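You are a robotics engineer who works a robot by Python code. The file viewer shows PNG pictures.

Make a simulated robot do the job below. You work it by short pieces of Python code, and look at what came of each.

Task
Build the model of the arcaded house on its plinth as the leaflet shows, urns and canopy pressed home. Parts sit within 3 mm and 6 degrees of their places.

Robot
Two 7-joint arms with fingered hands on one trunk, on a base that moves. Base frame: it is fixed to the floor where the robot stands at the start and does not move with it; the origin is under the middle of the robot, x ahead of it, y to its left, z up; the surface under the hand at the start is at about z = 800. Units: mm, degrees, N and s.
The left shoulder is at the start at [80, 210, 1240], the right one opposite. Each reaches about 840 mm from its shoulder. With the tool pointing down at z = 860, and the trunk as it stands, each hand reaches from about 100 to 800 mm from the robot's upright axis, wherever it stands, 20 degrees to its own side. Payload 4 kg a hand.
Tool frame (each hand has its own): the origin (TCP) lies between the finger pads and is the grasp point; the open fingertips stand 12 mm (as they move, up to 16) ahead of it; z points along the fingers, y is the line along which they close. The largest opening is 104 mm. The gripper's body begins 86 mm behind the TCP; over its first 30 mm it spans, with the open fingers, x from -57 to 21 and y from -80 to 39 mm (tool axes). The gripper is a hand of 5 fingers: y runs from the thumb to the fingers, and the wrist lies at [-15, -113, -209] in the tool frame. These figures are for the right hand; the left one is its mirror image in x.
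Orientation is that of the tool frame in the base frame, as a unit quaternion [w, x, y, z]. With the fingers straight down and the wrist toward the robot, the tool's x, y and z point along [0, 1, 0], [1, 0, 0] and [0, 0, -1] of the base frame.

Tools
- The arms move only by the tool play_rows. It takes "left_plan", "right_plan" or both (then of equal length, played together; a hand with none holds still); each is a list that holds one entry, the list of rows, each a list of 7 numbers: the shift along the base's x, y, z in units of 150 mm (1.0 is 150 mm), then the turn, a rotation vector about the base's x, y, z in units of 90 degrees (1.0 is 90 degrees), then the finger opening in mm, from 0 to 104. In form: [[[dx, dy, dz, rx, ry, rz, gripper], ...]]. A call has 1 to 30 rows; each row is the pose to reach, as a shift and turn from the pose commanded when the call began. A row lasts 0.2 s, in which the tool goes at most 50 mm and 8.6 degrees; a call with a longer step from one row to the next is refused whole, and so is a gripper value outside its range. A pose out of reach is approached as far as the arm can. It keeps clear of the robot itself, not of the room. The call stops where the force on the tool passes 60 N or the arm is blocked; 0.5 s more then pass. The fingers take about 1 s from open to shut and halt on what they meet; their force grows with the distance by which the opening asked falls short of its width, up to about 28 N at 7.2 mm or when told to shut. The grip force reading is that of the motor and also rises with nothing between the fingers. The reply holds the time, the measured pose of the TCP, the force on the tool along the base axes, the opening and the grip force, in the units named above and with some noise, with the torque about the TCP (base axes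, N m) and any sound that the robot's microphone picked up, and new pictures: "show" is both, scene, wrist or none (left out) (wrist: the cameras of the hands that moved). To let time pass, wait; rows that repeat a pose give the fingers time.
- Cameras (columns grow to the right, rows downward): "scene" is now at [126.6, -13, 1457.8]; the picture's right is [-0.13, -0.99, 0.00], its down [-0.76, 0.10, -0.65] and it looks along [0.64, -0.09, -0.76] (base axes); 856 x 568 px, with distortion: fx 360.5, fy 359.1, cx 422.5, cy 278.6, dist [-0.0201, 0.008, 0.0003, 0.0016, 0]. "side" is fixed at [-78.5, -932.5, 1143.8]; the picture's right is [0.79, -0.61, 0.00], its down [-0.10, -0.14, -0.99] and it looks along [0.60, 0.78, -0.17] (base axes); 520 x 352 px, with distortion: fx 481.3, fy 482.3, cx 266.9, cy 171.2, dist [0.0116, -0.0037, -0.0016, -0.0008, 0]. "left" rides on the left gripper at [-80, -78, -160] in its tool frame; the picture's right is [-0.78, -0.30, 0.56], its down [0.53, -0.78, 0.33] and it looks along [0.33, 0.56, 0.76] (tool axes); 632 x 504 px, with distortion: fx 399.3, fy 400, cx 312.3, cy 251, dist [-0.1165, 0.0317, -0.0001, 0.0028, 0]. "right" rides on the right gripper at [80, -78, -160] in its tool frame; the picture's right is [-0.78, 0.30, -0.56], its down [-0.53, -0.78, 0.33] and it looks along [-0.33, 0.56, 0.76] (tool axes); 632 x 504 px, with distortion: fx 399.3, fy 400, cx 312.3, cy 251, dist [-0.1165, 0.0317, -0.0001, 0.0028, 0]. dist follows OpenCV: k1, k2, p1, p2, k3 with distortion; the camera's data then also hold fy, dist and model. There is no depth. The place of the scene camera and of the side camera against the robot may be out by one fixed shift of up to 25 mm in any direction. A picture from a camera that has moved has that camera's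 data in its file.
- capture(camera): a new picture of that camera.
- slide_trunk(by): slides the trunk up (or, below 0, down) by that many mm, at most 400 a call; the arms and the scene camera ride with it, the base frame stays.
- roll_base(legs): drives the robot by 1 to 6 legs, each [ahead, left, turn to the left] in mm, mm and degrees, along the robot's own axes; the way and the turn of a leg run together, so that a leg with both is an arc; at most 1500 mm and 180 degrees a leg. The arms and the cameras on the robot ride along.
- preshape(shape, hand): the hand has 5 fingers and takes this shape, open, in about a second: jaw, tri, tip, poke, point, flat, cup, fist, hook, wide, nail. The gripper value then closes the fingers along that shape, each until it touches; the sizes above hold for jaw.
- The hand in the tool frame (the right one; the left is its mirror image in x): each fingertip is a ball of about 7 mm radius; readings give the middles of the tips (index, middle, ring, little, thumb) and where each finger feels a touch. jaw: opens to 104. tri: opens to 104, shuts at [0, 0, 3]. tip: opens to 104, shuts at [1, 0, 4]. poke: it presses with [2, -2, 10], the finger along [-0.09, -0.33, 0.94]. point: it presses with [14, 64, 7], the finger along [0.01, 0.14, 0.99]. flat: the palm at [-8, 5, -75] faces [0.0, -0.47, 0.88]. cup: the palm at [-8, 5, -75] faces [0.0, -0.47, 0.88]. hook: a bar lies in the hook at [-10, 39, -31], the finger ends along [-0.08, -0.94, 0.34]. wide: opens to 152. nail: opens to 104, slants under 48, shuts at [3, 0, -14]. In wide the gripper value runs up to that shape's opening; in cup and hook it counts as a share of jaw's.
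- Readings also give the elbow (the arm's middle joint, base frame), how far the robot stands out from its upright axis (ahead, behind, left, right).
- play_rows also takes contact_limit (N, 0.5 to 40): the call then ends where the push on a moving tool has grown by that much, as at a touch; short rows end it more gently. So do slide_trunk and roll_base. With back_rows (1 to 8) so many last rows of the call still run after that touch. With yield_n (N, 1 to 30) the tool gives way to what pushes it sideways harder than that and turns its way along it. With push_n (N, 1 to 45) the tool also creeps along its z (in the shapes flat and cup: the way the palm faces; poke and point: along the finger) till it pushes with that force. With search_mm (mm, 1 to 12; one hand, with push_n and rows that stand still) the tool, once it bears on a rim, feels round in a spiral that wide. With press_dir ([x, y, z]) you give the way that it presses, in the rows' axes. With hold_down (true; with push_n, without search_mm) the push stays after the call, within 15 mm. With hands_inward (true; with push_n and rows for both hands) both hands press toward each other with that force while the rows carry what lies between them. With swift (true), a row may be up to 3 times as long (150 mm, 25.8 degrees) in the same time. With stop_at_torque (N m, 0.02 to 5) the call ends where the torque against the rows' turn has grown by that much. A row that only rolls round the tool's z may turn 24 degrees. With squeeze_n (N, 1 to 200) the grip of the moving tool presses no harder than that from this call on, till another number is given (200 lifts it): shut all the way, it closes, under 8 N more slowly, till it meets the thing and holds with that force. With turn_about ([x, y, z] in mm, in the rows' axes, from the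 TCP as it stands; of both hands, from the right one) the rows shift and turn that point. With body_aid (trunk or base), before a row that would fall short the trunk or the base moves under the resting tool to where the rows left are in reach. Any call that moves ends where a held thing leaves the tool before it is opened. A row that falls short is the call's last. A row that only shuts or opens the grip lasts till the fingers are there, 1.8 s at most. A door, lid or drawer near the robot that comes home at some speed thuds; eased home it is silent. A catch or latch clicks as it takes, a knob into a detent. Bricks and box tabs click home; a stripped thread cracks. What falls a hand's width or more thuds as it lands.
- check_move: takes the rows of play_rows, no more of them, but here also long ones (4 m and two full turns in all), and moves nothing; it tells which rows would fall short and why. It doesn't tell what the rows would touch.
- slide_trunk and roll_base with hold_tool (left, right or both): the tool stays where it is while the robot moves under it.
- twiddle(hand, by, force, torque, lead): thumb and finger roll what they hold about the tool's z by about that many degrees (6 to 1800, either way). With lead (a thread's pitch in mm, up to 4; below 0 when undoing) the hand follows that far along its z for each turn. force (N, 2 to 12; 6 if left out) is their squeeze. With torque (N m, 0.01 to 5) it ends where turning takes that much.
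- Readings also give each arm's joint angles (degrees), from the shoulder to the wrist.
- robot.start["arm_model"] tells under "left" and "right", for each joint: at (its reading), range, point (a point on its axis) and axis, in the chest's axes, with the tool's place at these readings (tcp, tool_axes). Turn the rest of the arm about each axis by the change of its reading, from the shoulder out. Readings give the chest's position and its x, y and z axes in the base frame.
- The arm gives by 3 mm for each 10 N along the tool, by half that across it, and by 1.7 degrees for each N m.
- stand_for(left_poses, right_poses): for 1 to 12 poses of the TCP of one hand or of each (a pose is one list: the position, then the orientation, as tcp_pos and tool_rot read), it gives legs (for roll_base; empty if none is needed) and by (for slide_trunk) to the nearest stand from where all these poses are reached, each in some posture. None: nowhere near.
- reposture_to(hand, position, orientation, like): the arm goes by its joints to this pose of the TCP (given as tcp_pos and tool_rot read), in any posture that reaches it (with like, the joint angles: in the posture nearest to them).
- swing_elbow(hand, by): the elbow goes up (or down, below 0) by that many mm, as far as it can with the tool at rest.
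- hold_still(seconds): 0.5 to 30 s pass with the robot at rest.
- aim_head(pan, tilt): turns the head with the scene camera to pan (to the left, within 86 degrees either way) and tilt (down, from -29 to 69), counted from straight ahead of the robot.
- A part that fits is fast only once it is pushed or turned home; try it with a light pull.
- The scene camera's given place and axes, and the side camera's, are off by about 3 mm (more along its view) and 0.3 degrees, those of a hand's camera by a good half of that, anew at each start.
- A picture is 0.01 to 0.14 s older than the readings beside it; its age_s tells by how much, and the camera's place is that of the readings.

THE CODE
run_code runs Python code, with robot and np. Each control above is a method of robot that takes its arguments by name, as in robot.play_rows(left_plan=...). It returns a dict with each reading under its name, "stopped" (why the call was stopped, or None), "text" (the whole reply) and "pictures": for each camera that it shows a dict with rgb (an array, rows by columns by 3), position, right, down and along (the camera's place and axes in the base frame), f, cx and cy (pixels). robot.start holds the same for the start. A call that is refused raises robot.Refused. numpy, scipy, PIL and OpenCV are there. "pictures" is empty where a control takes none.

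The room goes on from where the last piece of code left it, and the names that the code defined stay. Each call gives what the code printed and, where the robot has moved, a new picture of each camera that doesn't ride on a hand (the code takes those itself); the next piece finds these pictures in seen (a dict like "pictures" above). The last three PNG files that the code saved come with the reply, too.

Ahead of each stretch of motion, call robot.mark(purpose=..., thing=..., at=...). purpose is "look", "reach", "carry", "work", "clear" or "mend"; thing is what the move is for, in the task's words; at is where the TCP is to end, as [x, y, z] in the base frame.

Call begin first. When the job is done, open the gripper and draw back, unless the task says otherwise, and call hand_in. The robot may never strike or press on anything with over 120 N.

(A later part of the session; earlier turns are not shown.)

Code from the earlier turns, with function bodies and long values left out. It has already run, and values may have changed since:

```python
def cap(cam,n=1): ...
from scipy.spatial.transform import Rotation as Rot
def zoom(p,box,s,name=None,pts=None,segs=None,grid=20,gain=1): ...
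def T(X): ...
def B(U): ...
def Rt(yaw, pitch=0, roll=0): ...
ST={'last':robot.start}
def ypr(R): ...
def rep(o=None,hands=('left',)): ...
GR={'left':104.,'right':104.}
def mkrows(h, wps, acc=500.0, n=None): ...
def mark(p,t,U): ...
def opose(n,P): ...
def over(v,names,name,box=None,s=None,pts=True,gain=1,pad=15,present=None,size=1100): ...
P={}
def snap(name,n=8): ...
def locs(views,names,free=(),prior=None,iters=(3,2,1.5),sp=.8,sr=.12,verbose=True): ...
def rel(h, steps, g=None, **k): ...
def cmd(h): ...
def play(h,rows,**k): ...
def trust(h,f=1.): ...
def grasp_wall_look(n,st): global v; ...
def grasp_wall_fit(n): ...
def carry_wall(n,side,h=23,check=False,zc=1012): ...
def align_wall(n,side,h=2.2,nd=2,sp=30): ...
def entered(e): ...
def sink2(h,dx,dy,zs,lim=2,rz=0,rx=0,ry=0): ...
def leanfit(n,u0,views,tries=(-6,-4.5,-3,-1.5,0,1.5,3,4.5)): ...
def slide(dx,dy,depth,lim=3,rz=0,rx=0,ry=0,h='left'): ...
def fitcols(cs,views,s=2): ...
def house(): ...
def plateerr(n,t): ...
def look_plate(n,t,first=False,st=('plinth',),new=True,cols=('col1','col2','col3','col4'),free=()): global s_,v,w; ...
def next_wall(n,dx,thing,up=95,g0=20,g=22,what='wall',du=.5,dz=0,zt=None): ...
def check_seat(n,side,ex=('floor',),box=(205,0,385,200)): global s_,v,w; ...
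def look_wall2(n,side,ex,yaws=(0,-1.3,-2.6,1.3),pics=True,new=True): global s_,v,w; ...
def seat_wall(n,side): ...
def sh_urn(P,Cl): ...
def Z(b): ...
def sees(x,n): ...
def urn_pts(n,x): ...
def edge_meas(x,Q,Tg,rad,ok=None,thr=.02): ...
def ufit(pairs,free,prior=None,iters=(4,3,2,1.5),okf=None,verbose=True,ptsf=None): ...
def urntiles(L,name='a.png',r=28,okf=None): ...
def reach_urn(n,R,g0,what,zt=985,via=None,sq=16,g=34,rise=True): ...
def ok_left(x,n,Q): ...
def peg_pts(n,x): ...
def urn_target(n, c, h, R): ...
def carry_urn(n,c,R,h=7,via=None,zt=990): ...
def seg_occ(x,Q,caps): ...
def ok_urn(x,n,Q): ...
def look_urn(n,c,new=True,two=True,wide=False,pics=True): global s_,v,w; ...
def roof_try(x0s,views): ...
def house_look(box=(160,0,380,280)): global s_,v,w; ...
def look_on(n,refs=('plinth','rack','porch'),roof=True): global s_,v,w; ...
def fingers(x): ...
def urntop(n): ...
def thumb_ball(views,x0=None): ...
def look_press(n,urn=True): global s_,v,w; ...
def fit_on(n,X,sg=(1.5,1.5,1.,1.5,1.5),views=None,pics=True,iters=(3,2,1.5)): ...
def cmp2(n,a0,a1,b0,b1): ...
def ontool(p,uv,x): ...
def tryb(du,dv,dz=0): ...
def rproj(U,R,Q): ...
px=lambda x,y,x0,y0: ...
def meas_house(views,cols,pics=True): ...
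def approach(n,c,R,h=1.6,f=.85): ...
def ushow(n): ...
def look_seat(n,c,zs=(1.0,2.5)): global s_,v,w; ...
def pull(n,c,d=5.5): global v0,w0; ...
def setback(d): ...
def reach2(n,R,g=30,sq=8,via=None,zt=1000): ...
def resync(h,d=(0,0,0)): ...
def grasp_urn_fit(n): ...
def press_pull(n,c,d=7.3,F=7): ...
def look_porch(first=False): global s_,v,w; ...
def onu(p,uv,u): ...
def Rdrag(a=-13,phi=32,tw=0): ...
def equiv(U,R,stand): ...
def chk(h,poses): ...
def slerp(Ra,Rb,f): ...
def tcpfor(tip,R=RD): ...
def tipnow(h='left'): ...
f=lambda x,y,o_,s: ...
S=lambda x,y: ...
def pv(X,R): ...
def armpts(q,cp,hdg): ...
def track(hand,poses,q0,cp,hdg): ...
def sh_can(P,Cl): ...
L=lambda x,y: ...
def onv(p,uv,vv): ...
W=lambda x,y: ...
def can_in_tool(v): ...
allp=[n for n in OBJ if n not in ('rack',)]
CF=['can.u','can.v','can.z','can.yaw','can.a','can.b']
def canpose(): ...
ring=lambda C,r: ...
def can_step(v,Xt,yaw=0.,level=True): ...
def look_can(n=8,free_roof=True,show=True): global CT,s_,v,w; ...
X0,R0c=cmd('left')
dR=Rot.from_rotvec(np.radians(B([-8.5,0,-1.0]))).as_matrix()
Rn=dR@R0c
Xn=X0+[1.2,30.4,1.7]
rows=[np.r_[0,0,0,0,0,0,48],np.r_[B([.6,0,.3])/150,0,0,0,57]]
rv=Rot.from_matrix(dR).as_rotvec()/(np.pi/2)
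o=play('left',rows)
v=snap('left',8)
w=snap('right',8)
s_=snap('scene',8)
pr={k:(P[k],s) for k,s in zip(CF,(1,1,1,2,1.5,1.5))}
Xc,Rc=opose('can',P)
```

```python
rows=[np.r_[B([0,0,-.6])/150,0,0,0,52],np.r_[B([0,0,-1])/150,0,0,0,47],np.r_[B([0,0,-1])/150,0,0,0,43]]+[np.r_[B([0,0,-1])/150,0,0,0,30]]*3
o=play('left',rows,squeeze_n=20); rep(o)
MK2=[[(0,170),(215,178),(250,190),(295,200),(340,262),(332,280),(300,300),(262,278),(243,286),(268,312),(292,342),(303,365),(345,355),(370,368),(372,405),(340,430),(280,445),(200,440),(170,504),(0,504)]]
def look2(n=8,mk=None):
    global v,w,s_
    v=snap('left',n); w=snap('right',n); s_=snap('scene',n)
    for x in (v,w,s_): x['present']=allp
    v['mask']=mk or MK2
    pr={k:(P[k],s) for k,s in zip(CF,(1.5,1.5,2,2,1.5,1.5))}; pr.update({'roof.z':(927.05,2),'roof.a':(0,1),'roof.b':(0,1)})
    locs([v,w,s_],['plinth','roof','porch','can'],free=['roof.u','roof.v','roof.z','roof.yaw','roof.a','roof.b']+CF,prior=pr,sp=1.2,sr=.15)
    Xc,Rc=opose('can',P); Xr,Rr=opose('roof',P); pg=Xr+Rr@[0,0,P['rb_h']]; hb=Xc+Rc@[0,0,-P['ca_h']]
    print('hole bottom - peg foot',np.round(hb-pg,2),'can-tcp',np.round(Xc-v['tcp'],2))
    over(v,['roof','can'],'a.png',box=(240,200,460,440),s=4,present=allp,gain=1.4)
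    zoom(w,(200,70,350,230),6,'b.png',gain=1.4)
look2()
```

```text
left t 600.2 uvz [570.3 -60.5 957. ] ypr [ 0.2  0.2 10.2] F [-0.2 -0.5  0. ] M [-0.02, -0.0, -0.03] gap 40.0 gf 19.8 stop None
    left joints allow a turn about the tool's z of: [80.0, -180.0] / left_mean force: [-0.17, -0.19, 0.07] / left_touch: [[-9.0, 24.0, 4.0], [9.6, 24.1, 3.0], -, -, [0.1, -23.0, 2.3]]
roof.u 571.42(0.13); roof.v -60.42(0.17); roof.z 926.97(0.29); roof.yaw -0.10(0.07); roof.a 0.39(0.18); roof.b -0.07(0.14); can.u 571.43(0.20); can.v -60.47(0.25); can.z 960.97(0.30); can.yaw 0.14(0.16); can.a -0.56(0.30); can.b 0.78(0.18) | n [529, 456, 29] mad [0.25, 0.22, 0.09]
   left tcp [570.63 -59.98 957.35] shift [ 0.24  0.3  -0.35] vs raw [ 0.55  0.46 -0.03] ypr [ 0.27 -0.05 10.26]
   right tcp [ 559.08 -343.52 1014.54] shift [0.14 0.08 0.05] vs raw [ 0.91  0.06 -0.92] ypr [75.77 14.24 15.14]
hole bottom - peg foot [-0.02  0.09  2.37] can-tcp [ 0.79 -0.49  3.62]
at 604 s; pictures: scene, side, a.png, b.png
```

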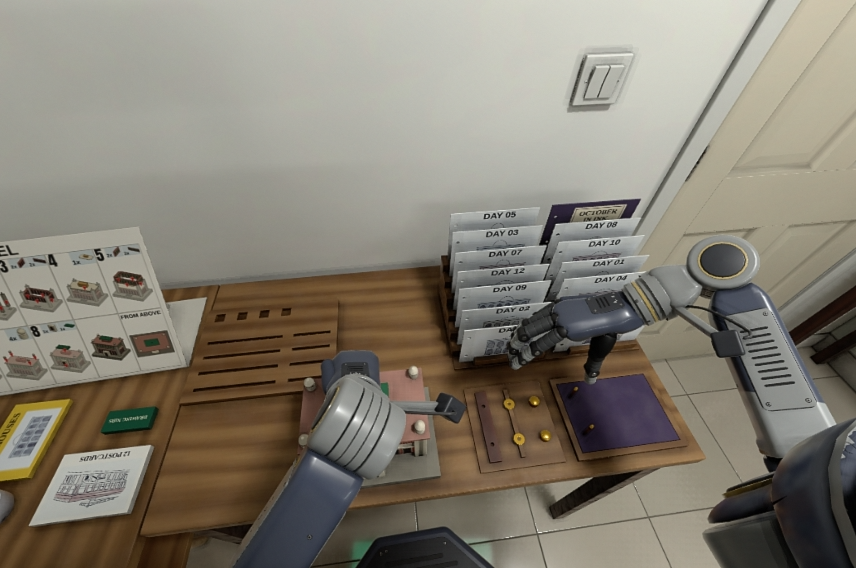

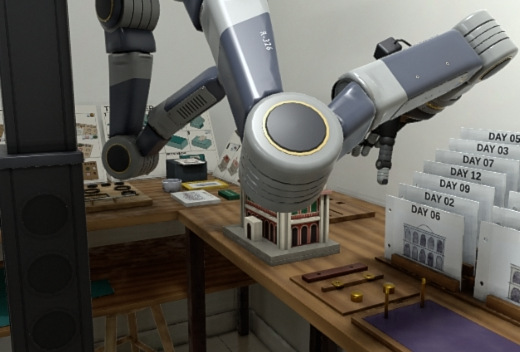

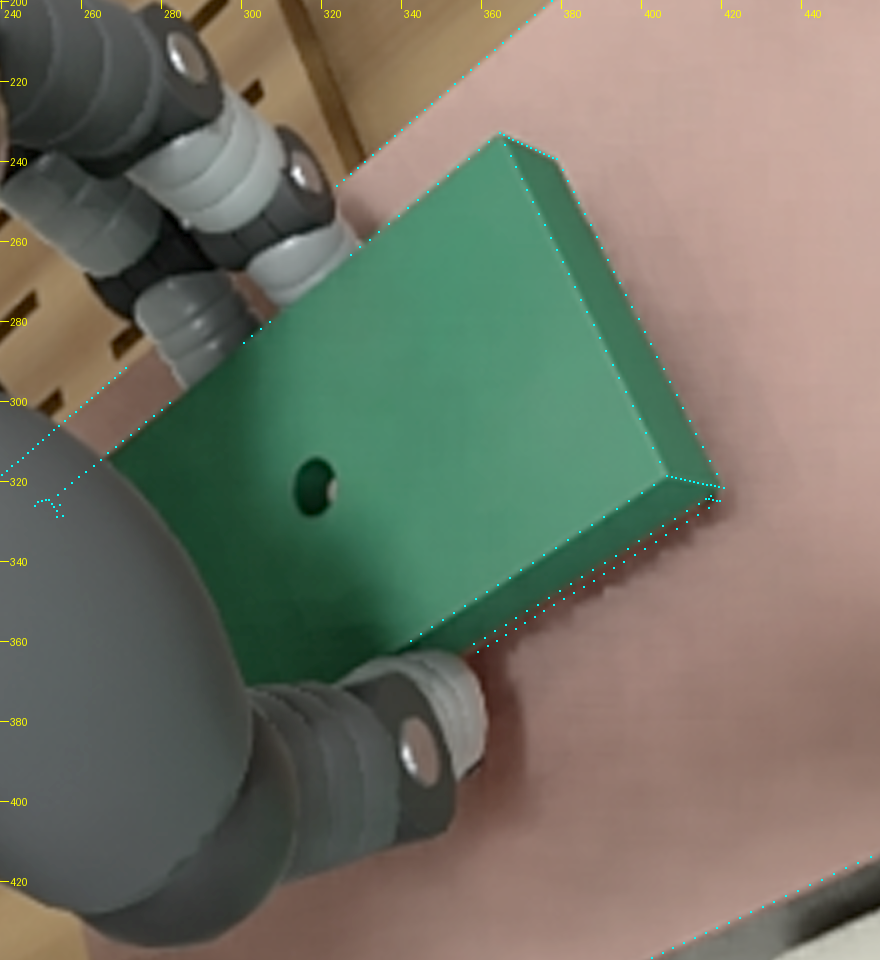

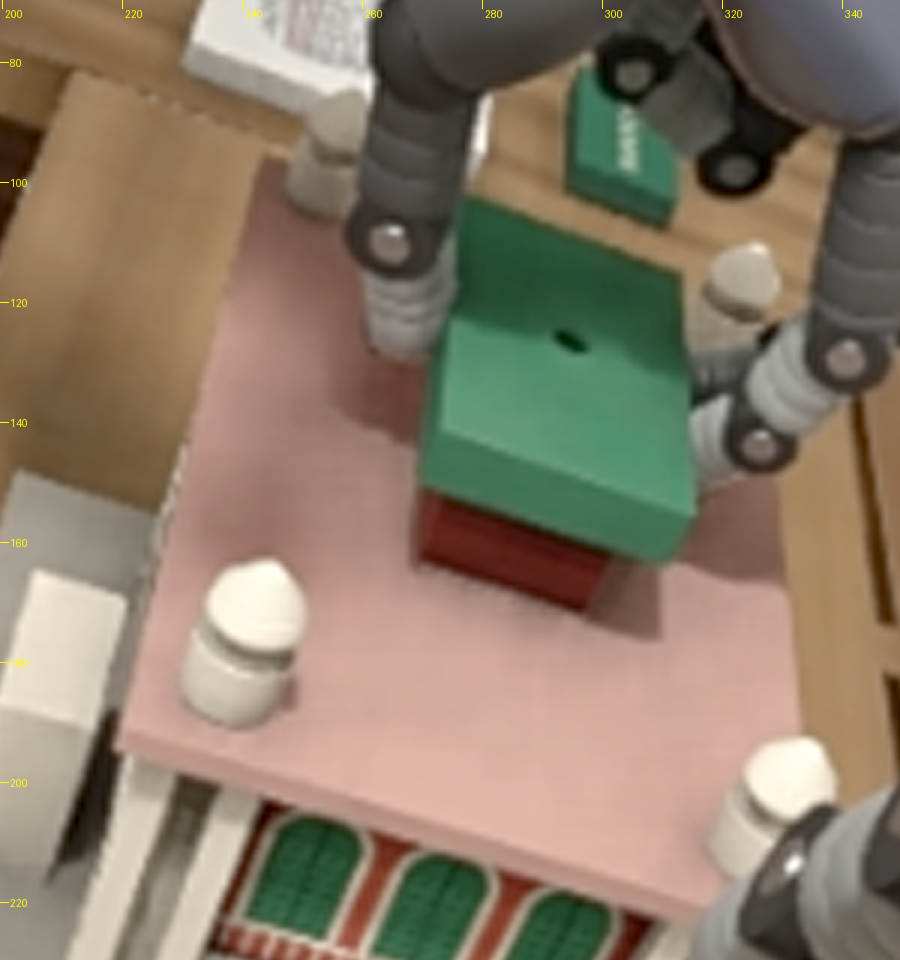

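```python
mark('work','canopy',(570.5,-60.3,953.5))
o=play('left',[[0,0,0,0,0,0,30]]*5,push_n=7,press_dir=[0,0,-1]); rep(o)
look2()
```

```text
left t 605.9 uvz [570.3 -59.5 954.9] ypr [ 0.4  0.3 10.1] F [ 1.8 -0.3  6.2] M [0.03, -0.05, -0.02] gap 39.0 gf 20.0 stop None
    left joints allow a turn about the tool's z of: [90.0, -180.0] / heard: snap / left_mean force: [0.77, -0.18, 4.66] / left_touch: [[-8.1, 23.0, 4.5], [8.9, 23.1, 4.2], -, -, [1.2, -22.9, 2.9]]
roof.u 570.99(0.13); roof.v -60.33(0.17); roof.z 926.71(0.27); roof.yaw -0.04(0.07); roof.a 0.29(0.18); roof.b -0.09(0.13); can.u 571.13(0.21); can.v -60.16(0.25); can.z 958.81(0.31); can.yaw -1.04(0.16); can.a -0.54(0.31); can.b -0.02(0.18) | n [507, 457, 31] mad [0.25, 0.25, 0.1]
   left tcp [570.71 -60.21 954.83] shift [ 0.55 -0.41 -0.2 ] vs raw [ 0.63 -0.43 -0.25] ypr [ 0.27  0.06 10.21]
   right tcp [ 558.89 -343.4  1014.42] shift [-0.2   0.13 -0.11] vs raw [ 0.9   0.17 -0.99] ypr [75.75 14.25 15.15]
hole bottom - peg foot [0.15 0.13 0.47] can-tcp [0.42 0.04 3.98]
at 610 s; pictures: scene, side, a.png, b.png
```

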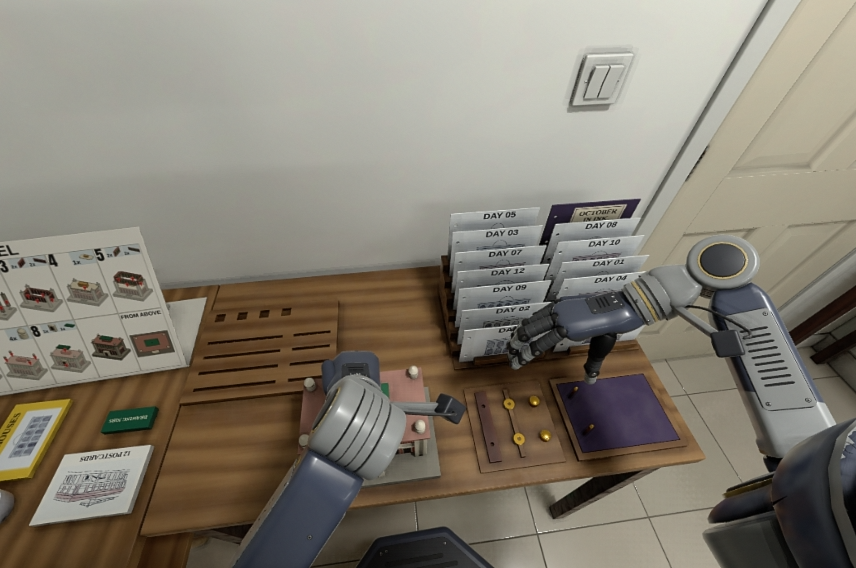

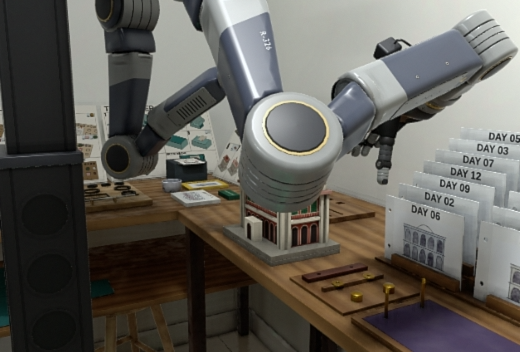

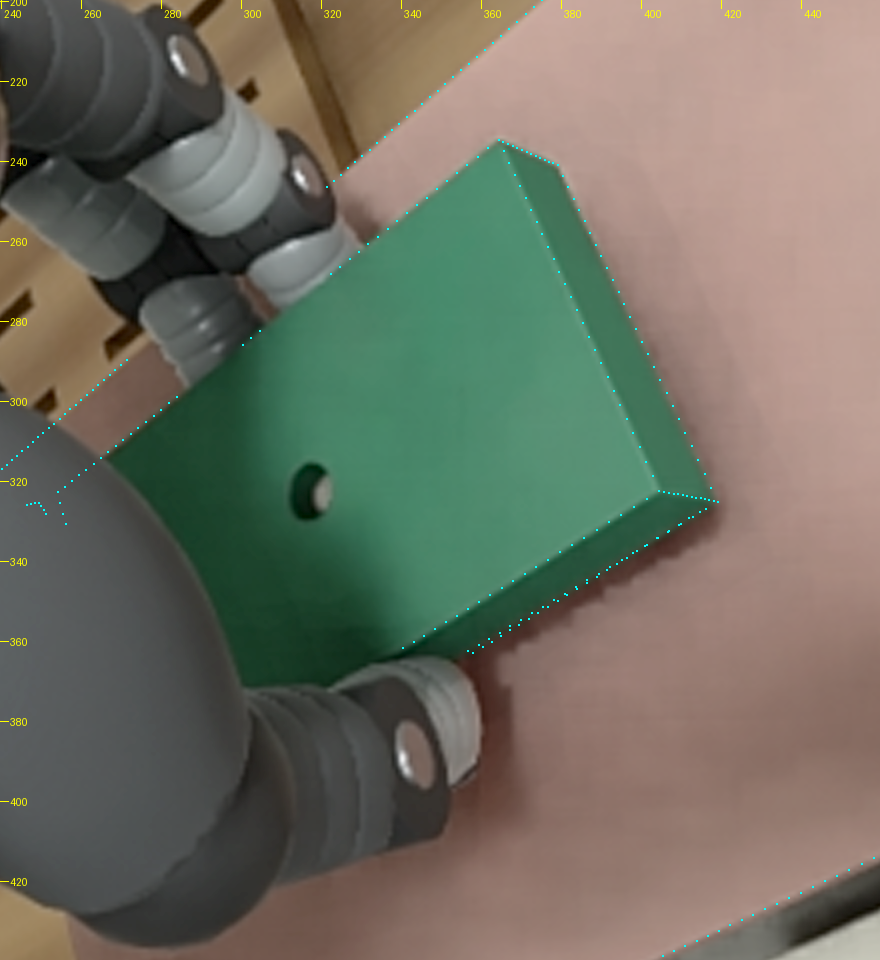

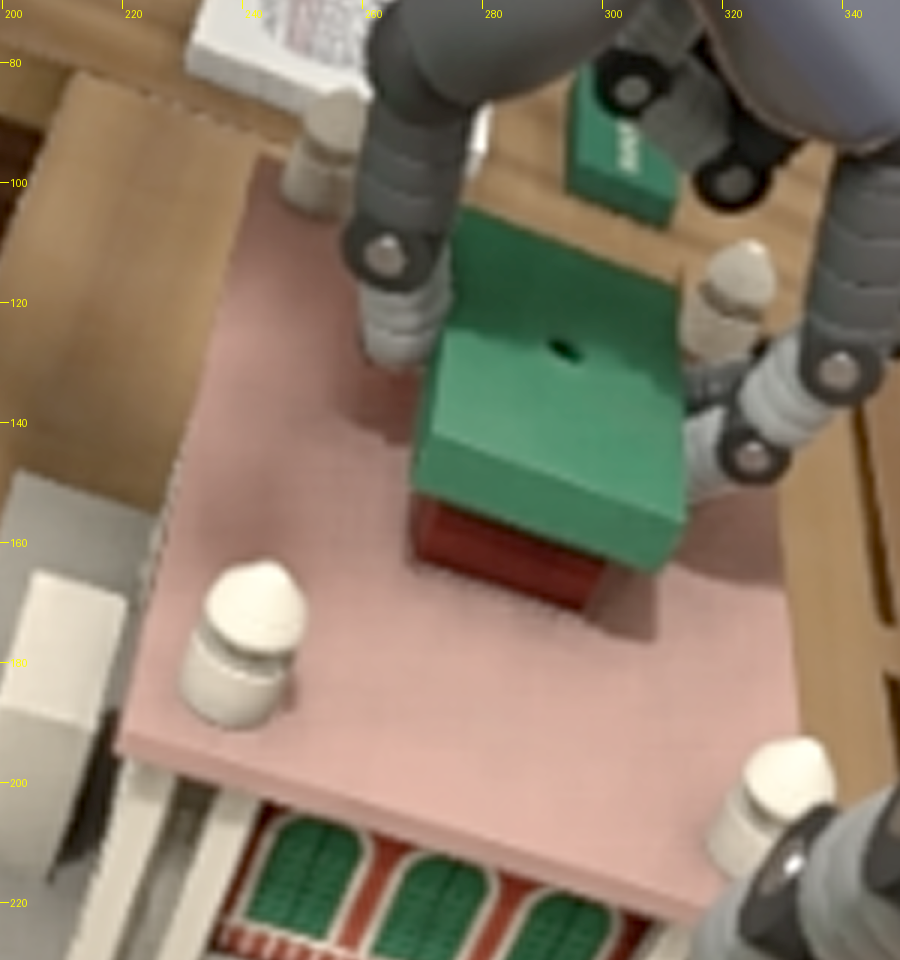

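```python
o=rel('left',[(0,0,1.5),(0,0,3),(0,0,4.5),(0,0,5.5),(0,0,5.5),(0,0,5.5),(0,0,5.5)])
P['roof.z']+=1.5; P['can.z']+=1.5
look2()
```

```text
left t 613.6 uvz [569.  -57.6 957.6] ypr [ 0.3 -0.  10.3] F [ 0.5  0.2 -0.2] M [0.04, -0.05, -0.05] gap 38.9 gf 19.7 stop None
    left joints allow a turn about the tool's z of: [80.0, -180.0] / left_mean force: [0.54, 0.42, 0.09] / left_touch: [[-8.7, 22.8, 4.8], [8.5, 22.8, 4.4], -, -, [-1.3, -22.8, 3.1]]
roof.u 570.19(0.14); roof.v -60.19(0.17); roof.z 927.99(0.27); roof.yaw 1.11(0.07); roof.a -0.18(0.18); roof.b -0.00(0.13); can.u 570.30(0.21); can.v -60.09(0.25); can.z 960.06(0.31); can.yaw 0.20(0.16); can.a -0.66(0.32); can.b 0.10(0.17) | n [489, 457, 32] mad [0.27, 0.21, 0.09]
   left tcp [570.19 -59.1  956.91] shift [ 0.73 -0.68 -0.47] vs raw [ 0.63 -0.73 -0.43] ypr [ 0.22 -0.31 10.26]
   right tcp [ 559.03 -343.37 1014.4 ] shift [ 0.15  0.03 -0.02] vs raw [ 0.77  0.19 -1.05] ypr [75.78 14.25 15.12]
hole bottom - peg foot [0.31 0.12 0.44] can-tcp [ 0.11 -1.    3.15]
at 618 s; pictures: scene, side, a.png, b.png
```

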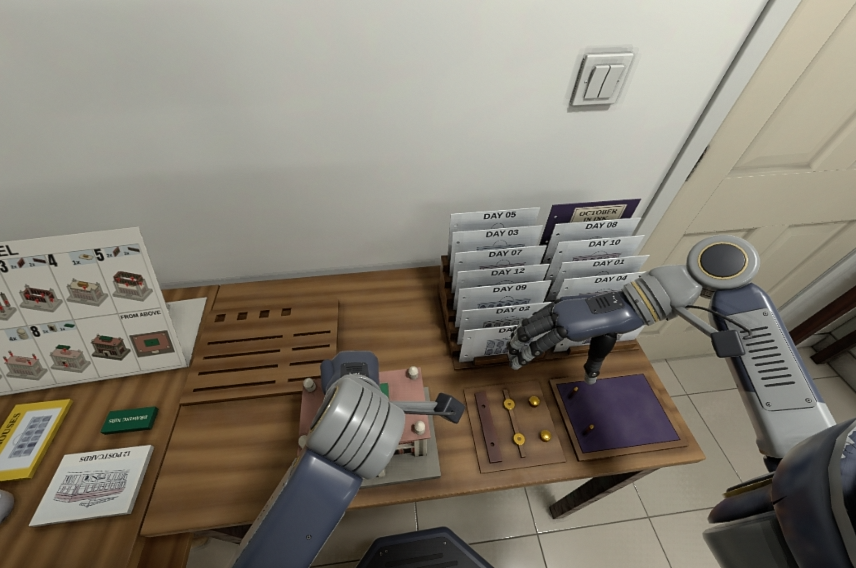

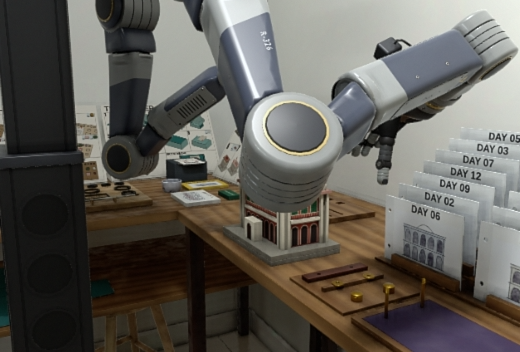

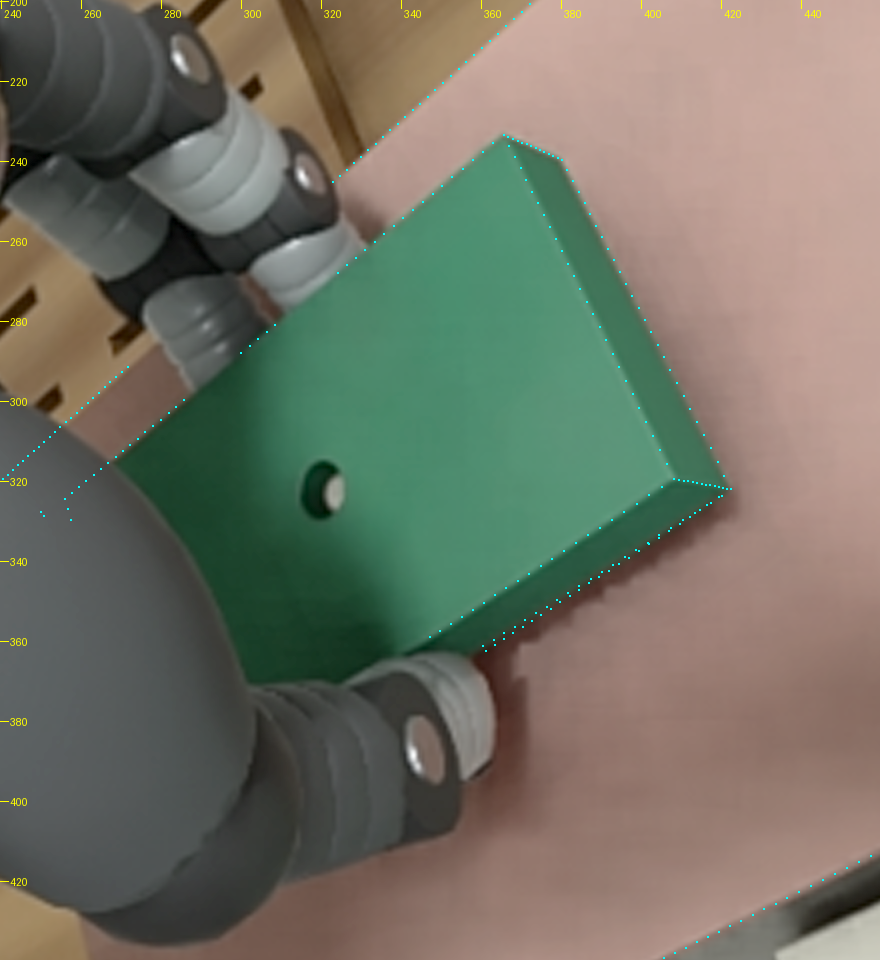

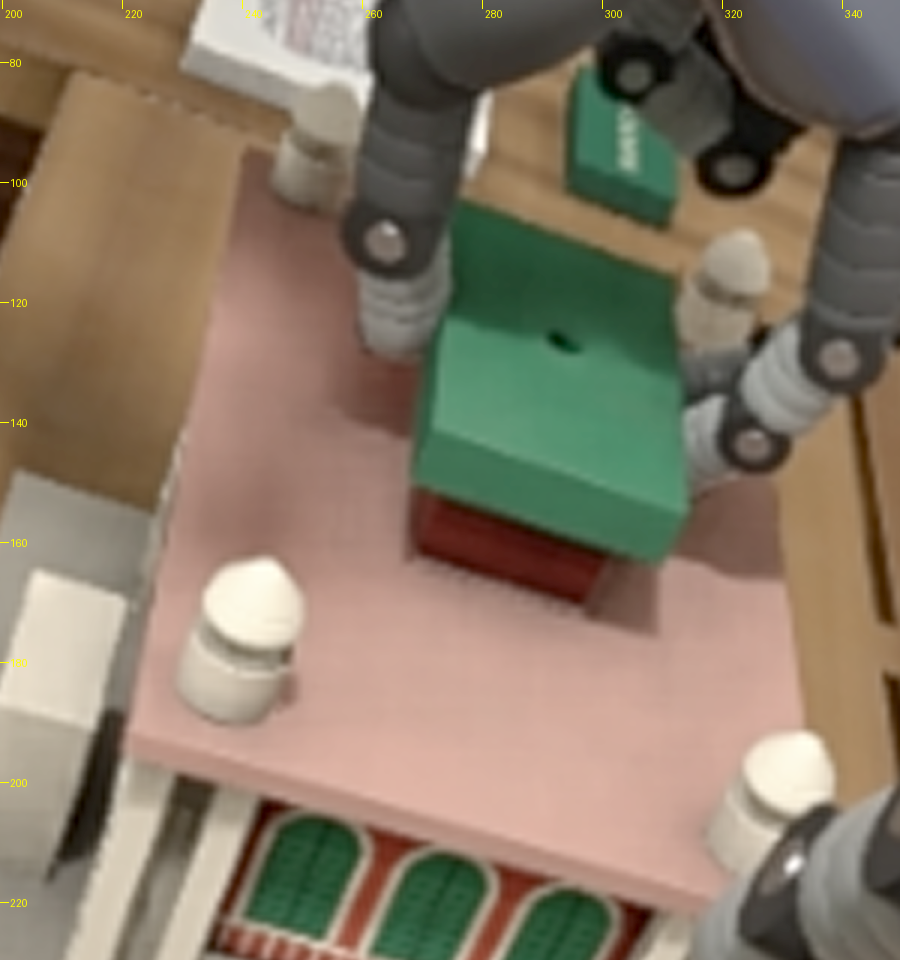

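```python
o=rel('left',[(.4,0,-.6,0,0,-.3),(.8,0,-1.4,0,0,-.6),(.8,0,-2.2,0,0,-.7),(.8,0,-2.8,0,0,-.7),(.8,0,-2.8,0,0,-.7),(.8,0,-2.8,0,0,-.7)])
P['roof.z']-=1; P['can.z']-=1; P['roof.yaw']=.3; P['can.yaw']=-.6; P['roof.u']+=.8; P['can.u']+=.8
look2()
```

```text
left t 621.5 uvz [570.6 -58.8 955.9] ypr [-0.1 -0.1 10.3] F [-0.3  0.7  2. ] M [-0.0, -0.05, -0.01] gap 38.5 gf 20.4 stop None
    left joints allow a turn about the tool's z of: [80.0, -180.0] / left_mean force: [0.96, 0.34, 2.37] / left_touch: [[-8.6, 23.5, 4.0], [8.9, 23.1, 4.3], -, -, [0.0, -22.7, 2.8]]
roof.u 570.68(0.13); roof.v -60.06(0.17); roof.z 927.00(0.27); roof.yaw 0.14(0.06); roof.a 0.04(0.17); roof.b -0.10(0.13); can.u 571.19(0.21); can.v -60.00(0.25); can.z 959.12(0.31); can.yaw -0.80(0.16); can.a -0.17(0.31); can.b 0.03(0.18) | n [488, 459, 30] mad [0.24, 0.21, 0.13]
   left tcp [571.03 -59.44 955.3 ] shift [-0.05 -0.07 -1.45] vs raw [-0.14 -0.46 -0.51] ypr [-0.27 -0.25 10.26]
   right tcp [ 558.97 -343.48 1014.63] shift [-0.07 -0.1   0.23] vs raw [ 0.84  0.12 -0.78] ypr [75.81 14.24 15.09]
hole bottom - peg foot [0.53 0.03 0.48] can-tcp [ 0.16 -0.56  3.81]
at 626 s; pictures: scene, side, a.png, b.png
```

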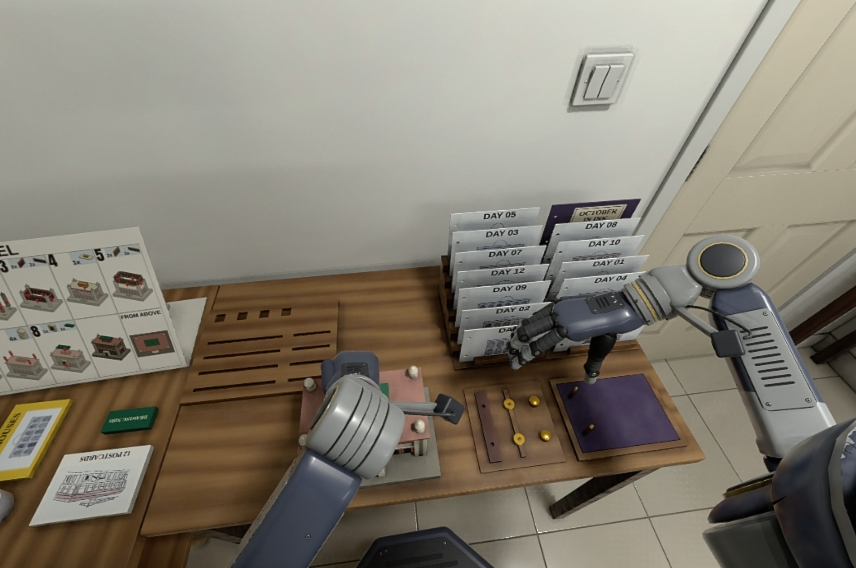

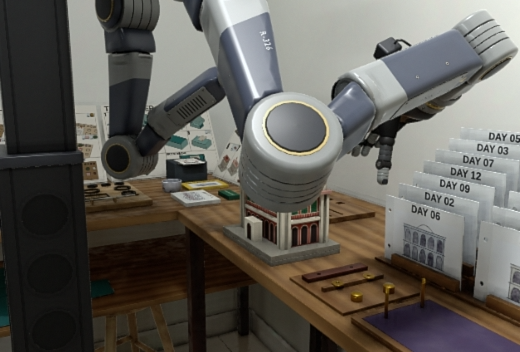

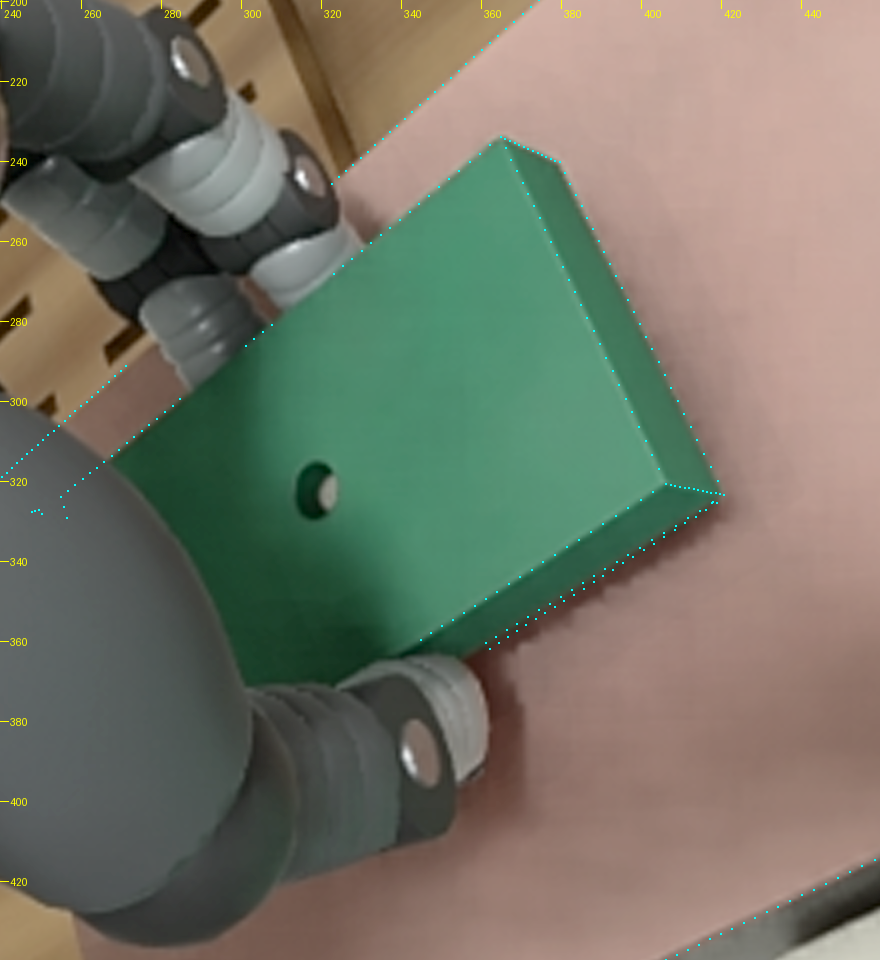

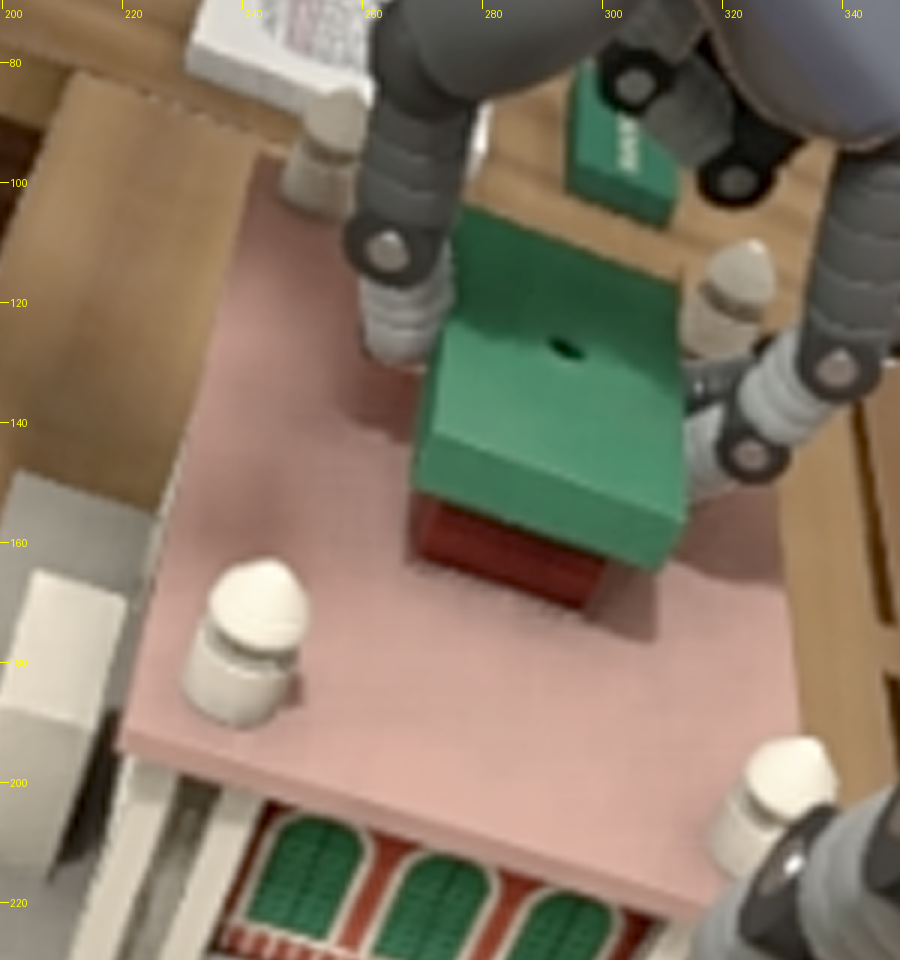

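```python
X0,R0c=cmd('left'); E=np.array([585,190,1010.]); RE=Rt(0,22,0)
wps=[(X0+[0,0,.5],R0c,62,45,0),(X0+[0,2,42],R0c,70,110,20),(E,RE,104,220,0)]
rows=mkrows('left',wps); print(len(rows),robot.check_move(left_plan=[rows.tolist()])['text'][:300])
o=ST['last']; q=np.array(o['left_joint angles']); cp=np.array(o['chest position']); hdg=o['robot x, y, heading'][2]
for qq,e_ in track('left',[(X0+T(r[:3]*150),Rot.from_rotvec(r[3:6]*np.pi/2).as_matrix()@R0c) for r in rows],q,cp,hdg)[::3]: print(np.round(qq),round(e_,1),np.round(armpts(qq,cp,hdg)[3]))
print(np.round(np.c_[T(rows[:,:3]*150),rows[:,6]],1))
```

```text
13 every row is in reach
left fingertips at the last pose, as now bent (base frame): [[633.0, 76.0, 1013.0], [637.0, 94.0, 1014.0], [585.0, 119.0, 1066.0], [584.0, 131.0, 1070.0], [584.0, 94.0, 994.0]]
[-70.   3.  22. 120. -34. -99.  31.] 0.0 [290.  95. 988.]
[-70.   3.  22. 120. -34. -99.  30.] 0.0 [291.  92. 988.]
[-65.  -2.  26. 133. -29. -98.  23.] 0.0 [277. 118. 990.]
[-47. -37.  44. 140.   8. -59.  19.] 0.0 [ 153.  224. 1059.]
[-45. -54.  56. 134.  32. -37.  12.] 0.0 [ 108.  255. 1119.]
[[  0.    0.    0.1  37.9]
 [  0.    0.    0.3  46.8]
 [  0.    0.    0.4  55.6]
 [  0.    0.2   3.7  62.6]
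 [  0.    1.2  23.9  66.5]
 [  0.9  18.5  42.5  72.2]
 [  3.   55.2  44.2  77.3]
 [  5.5  98.3  46.   83.2]
 [  7.9 141.4  47.8  89.1]
 [ 10.3 184.5  49.6  95. ]
 [ 12.3 219.7  51.   99.9]
 [ 13.6 241.5  51.9 102.9]
 [ 14.  249.8  52.3 104. ]]
at 628 s; pictures: scene, side
```

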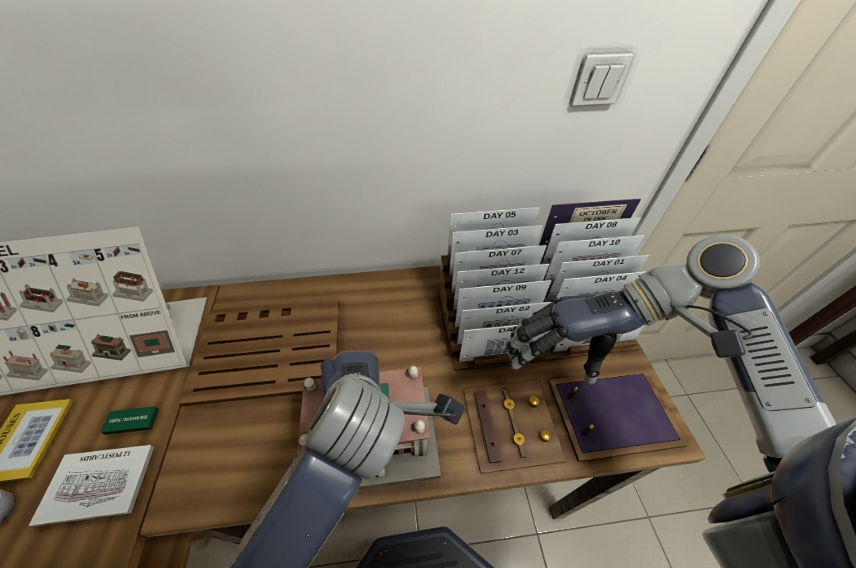

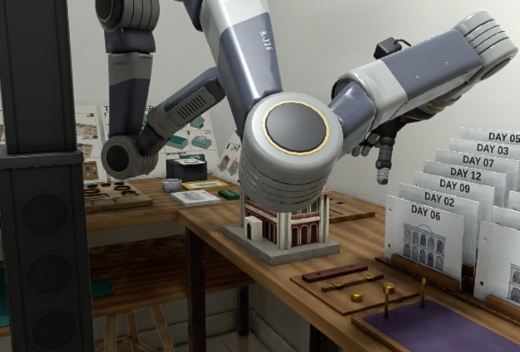

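```python
E=np.array([655,150,1012.]); RE=Rt(0,12,8)
g0=GR['left']; GR['left']=62.
r2=mkrows('left',[(X0+[0,2,45],R0c,70,110,20),(E,RE,104,200,0)]); GR['left']=g0
rows=np.vstack([[0,0,0,0,0,0,46],[0,0,0,0,0,0,56],[0,0,0,0,0,0,62],r2])
t=robot.check_move(left_plan=[rows.tolist()])['text']; print(len(rows),t[:30])
assert t.startswith('every row')
mark('clear','canopy',E)
o=play('left',rows); rep(o); print(o['left_joint angles'])
w=snap('right',10); s_=snap('scene',10); v=snap('left',6); sd_=cap('side',10)
zoom(s_,(270,340,470,520),6,'a.png',gain=1.2); zoom(w,(150,70,360,320),4.5,'b.png',gain=1.2); zoom(sd_,(200,150,360,280),7,'c.png',gain=1.2)
```

```text
13 every row is in reach
left fin
left t 634.1 uvz [ 657.   150.9 1008. ] ypr [-0.  11.7  7.9] F [-0.7  0.6 -0.3] M [-0.04, 0.01, 0.02] gap 98.0 gf 0.0 stop None
    left joints allow a turn about the tool's z of: [60.0, -230.0]
[-37.2, 1.5, 48.1, 127.4, 2.3, -79.2, -14.0]
at 640 s; pictures: scene, side, a.png, b.png, c.png
```

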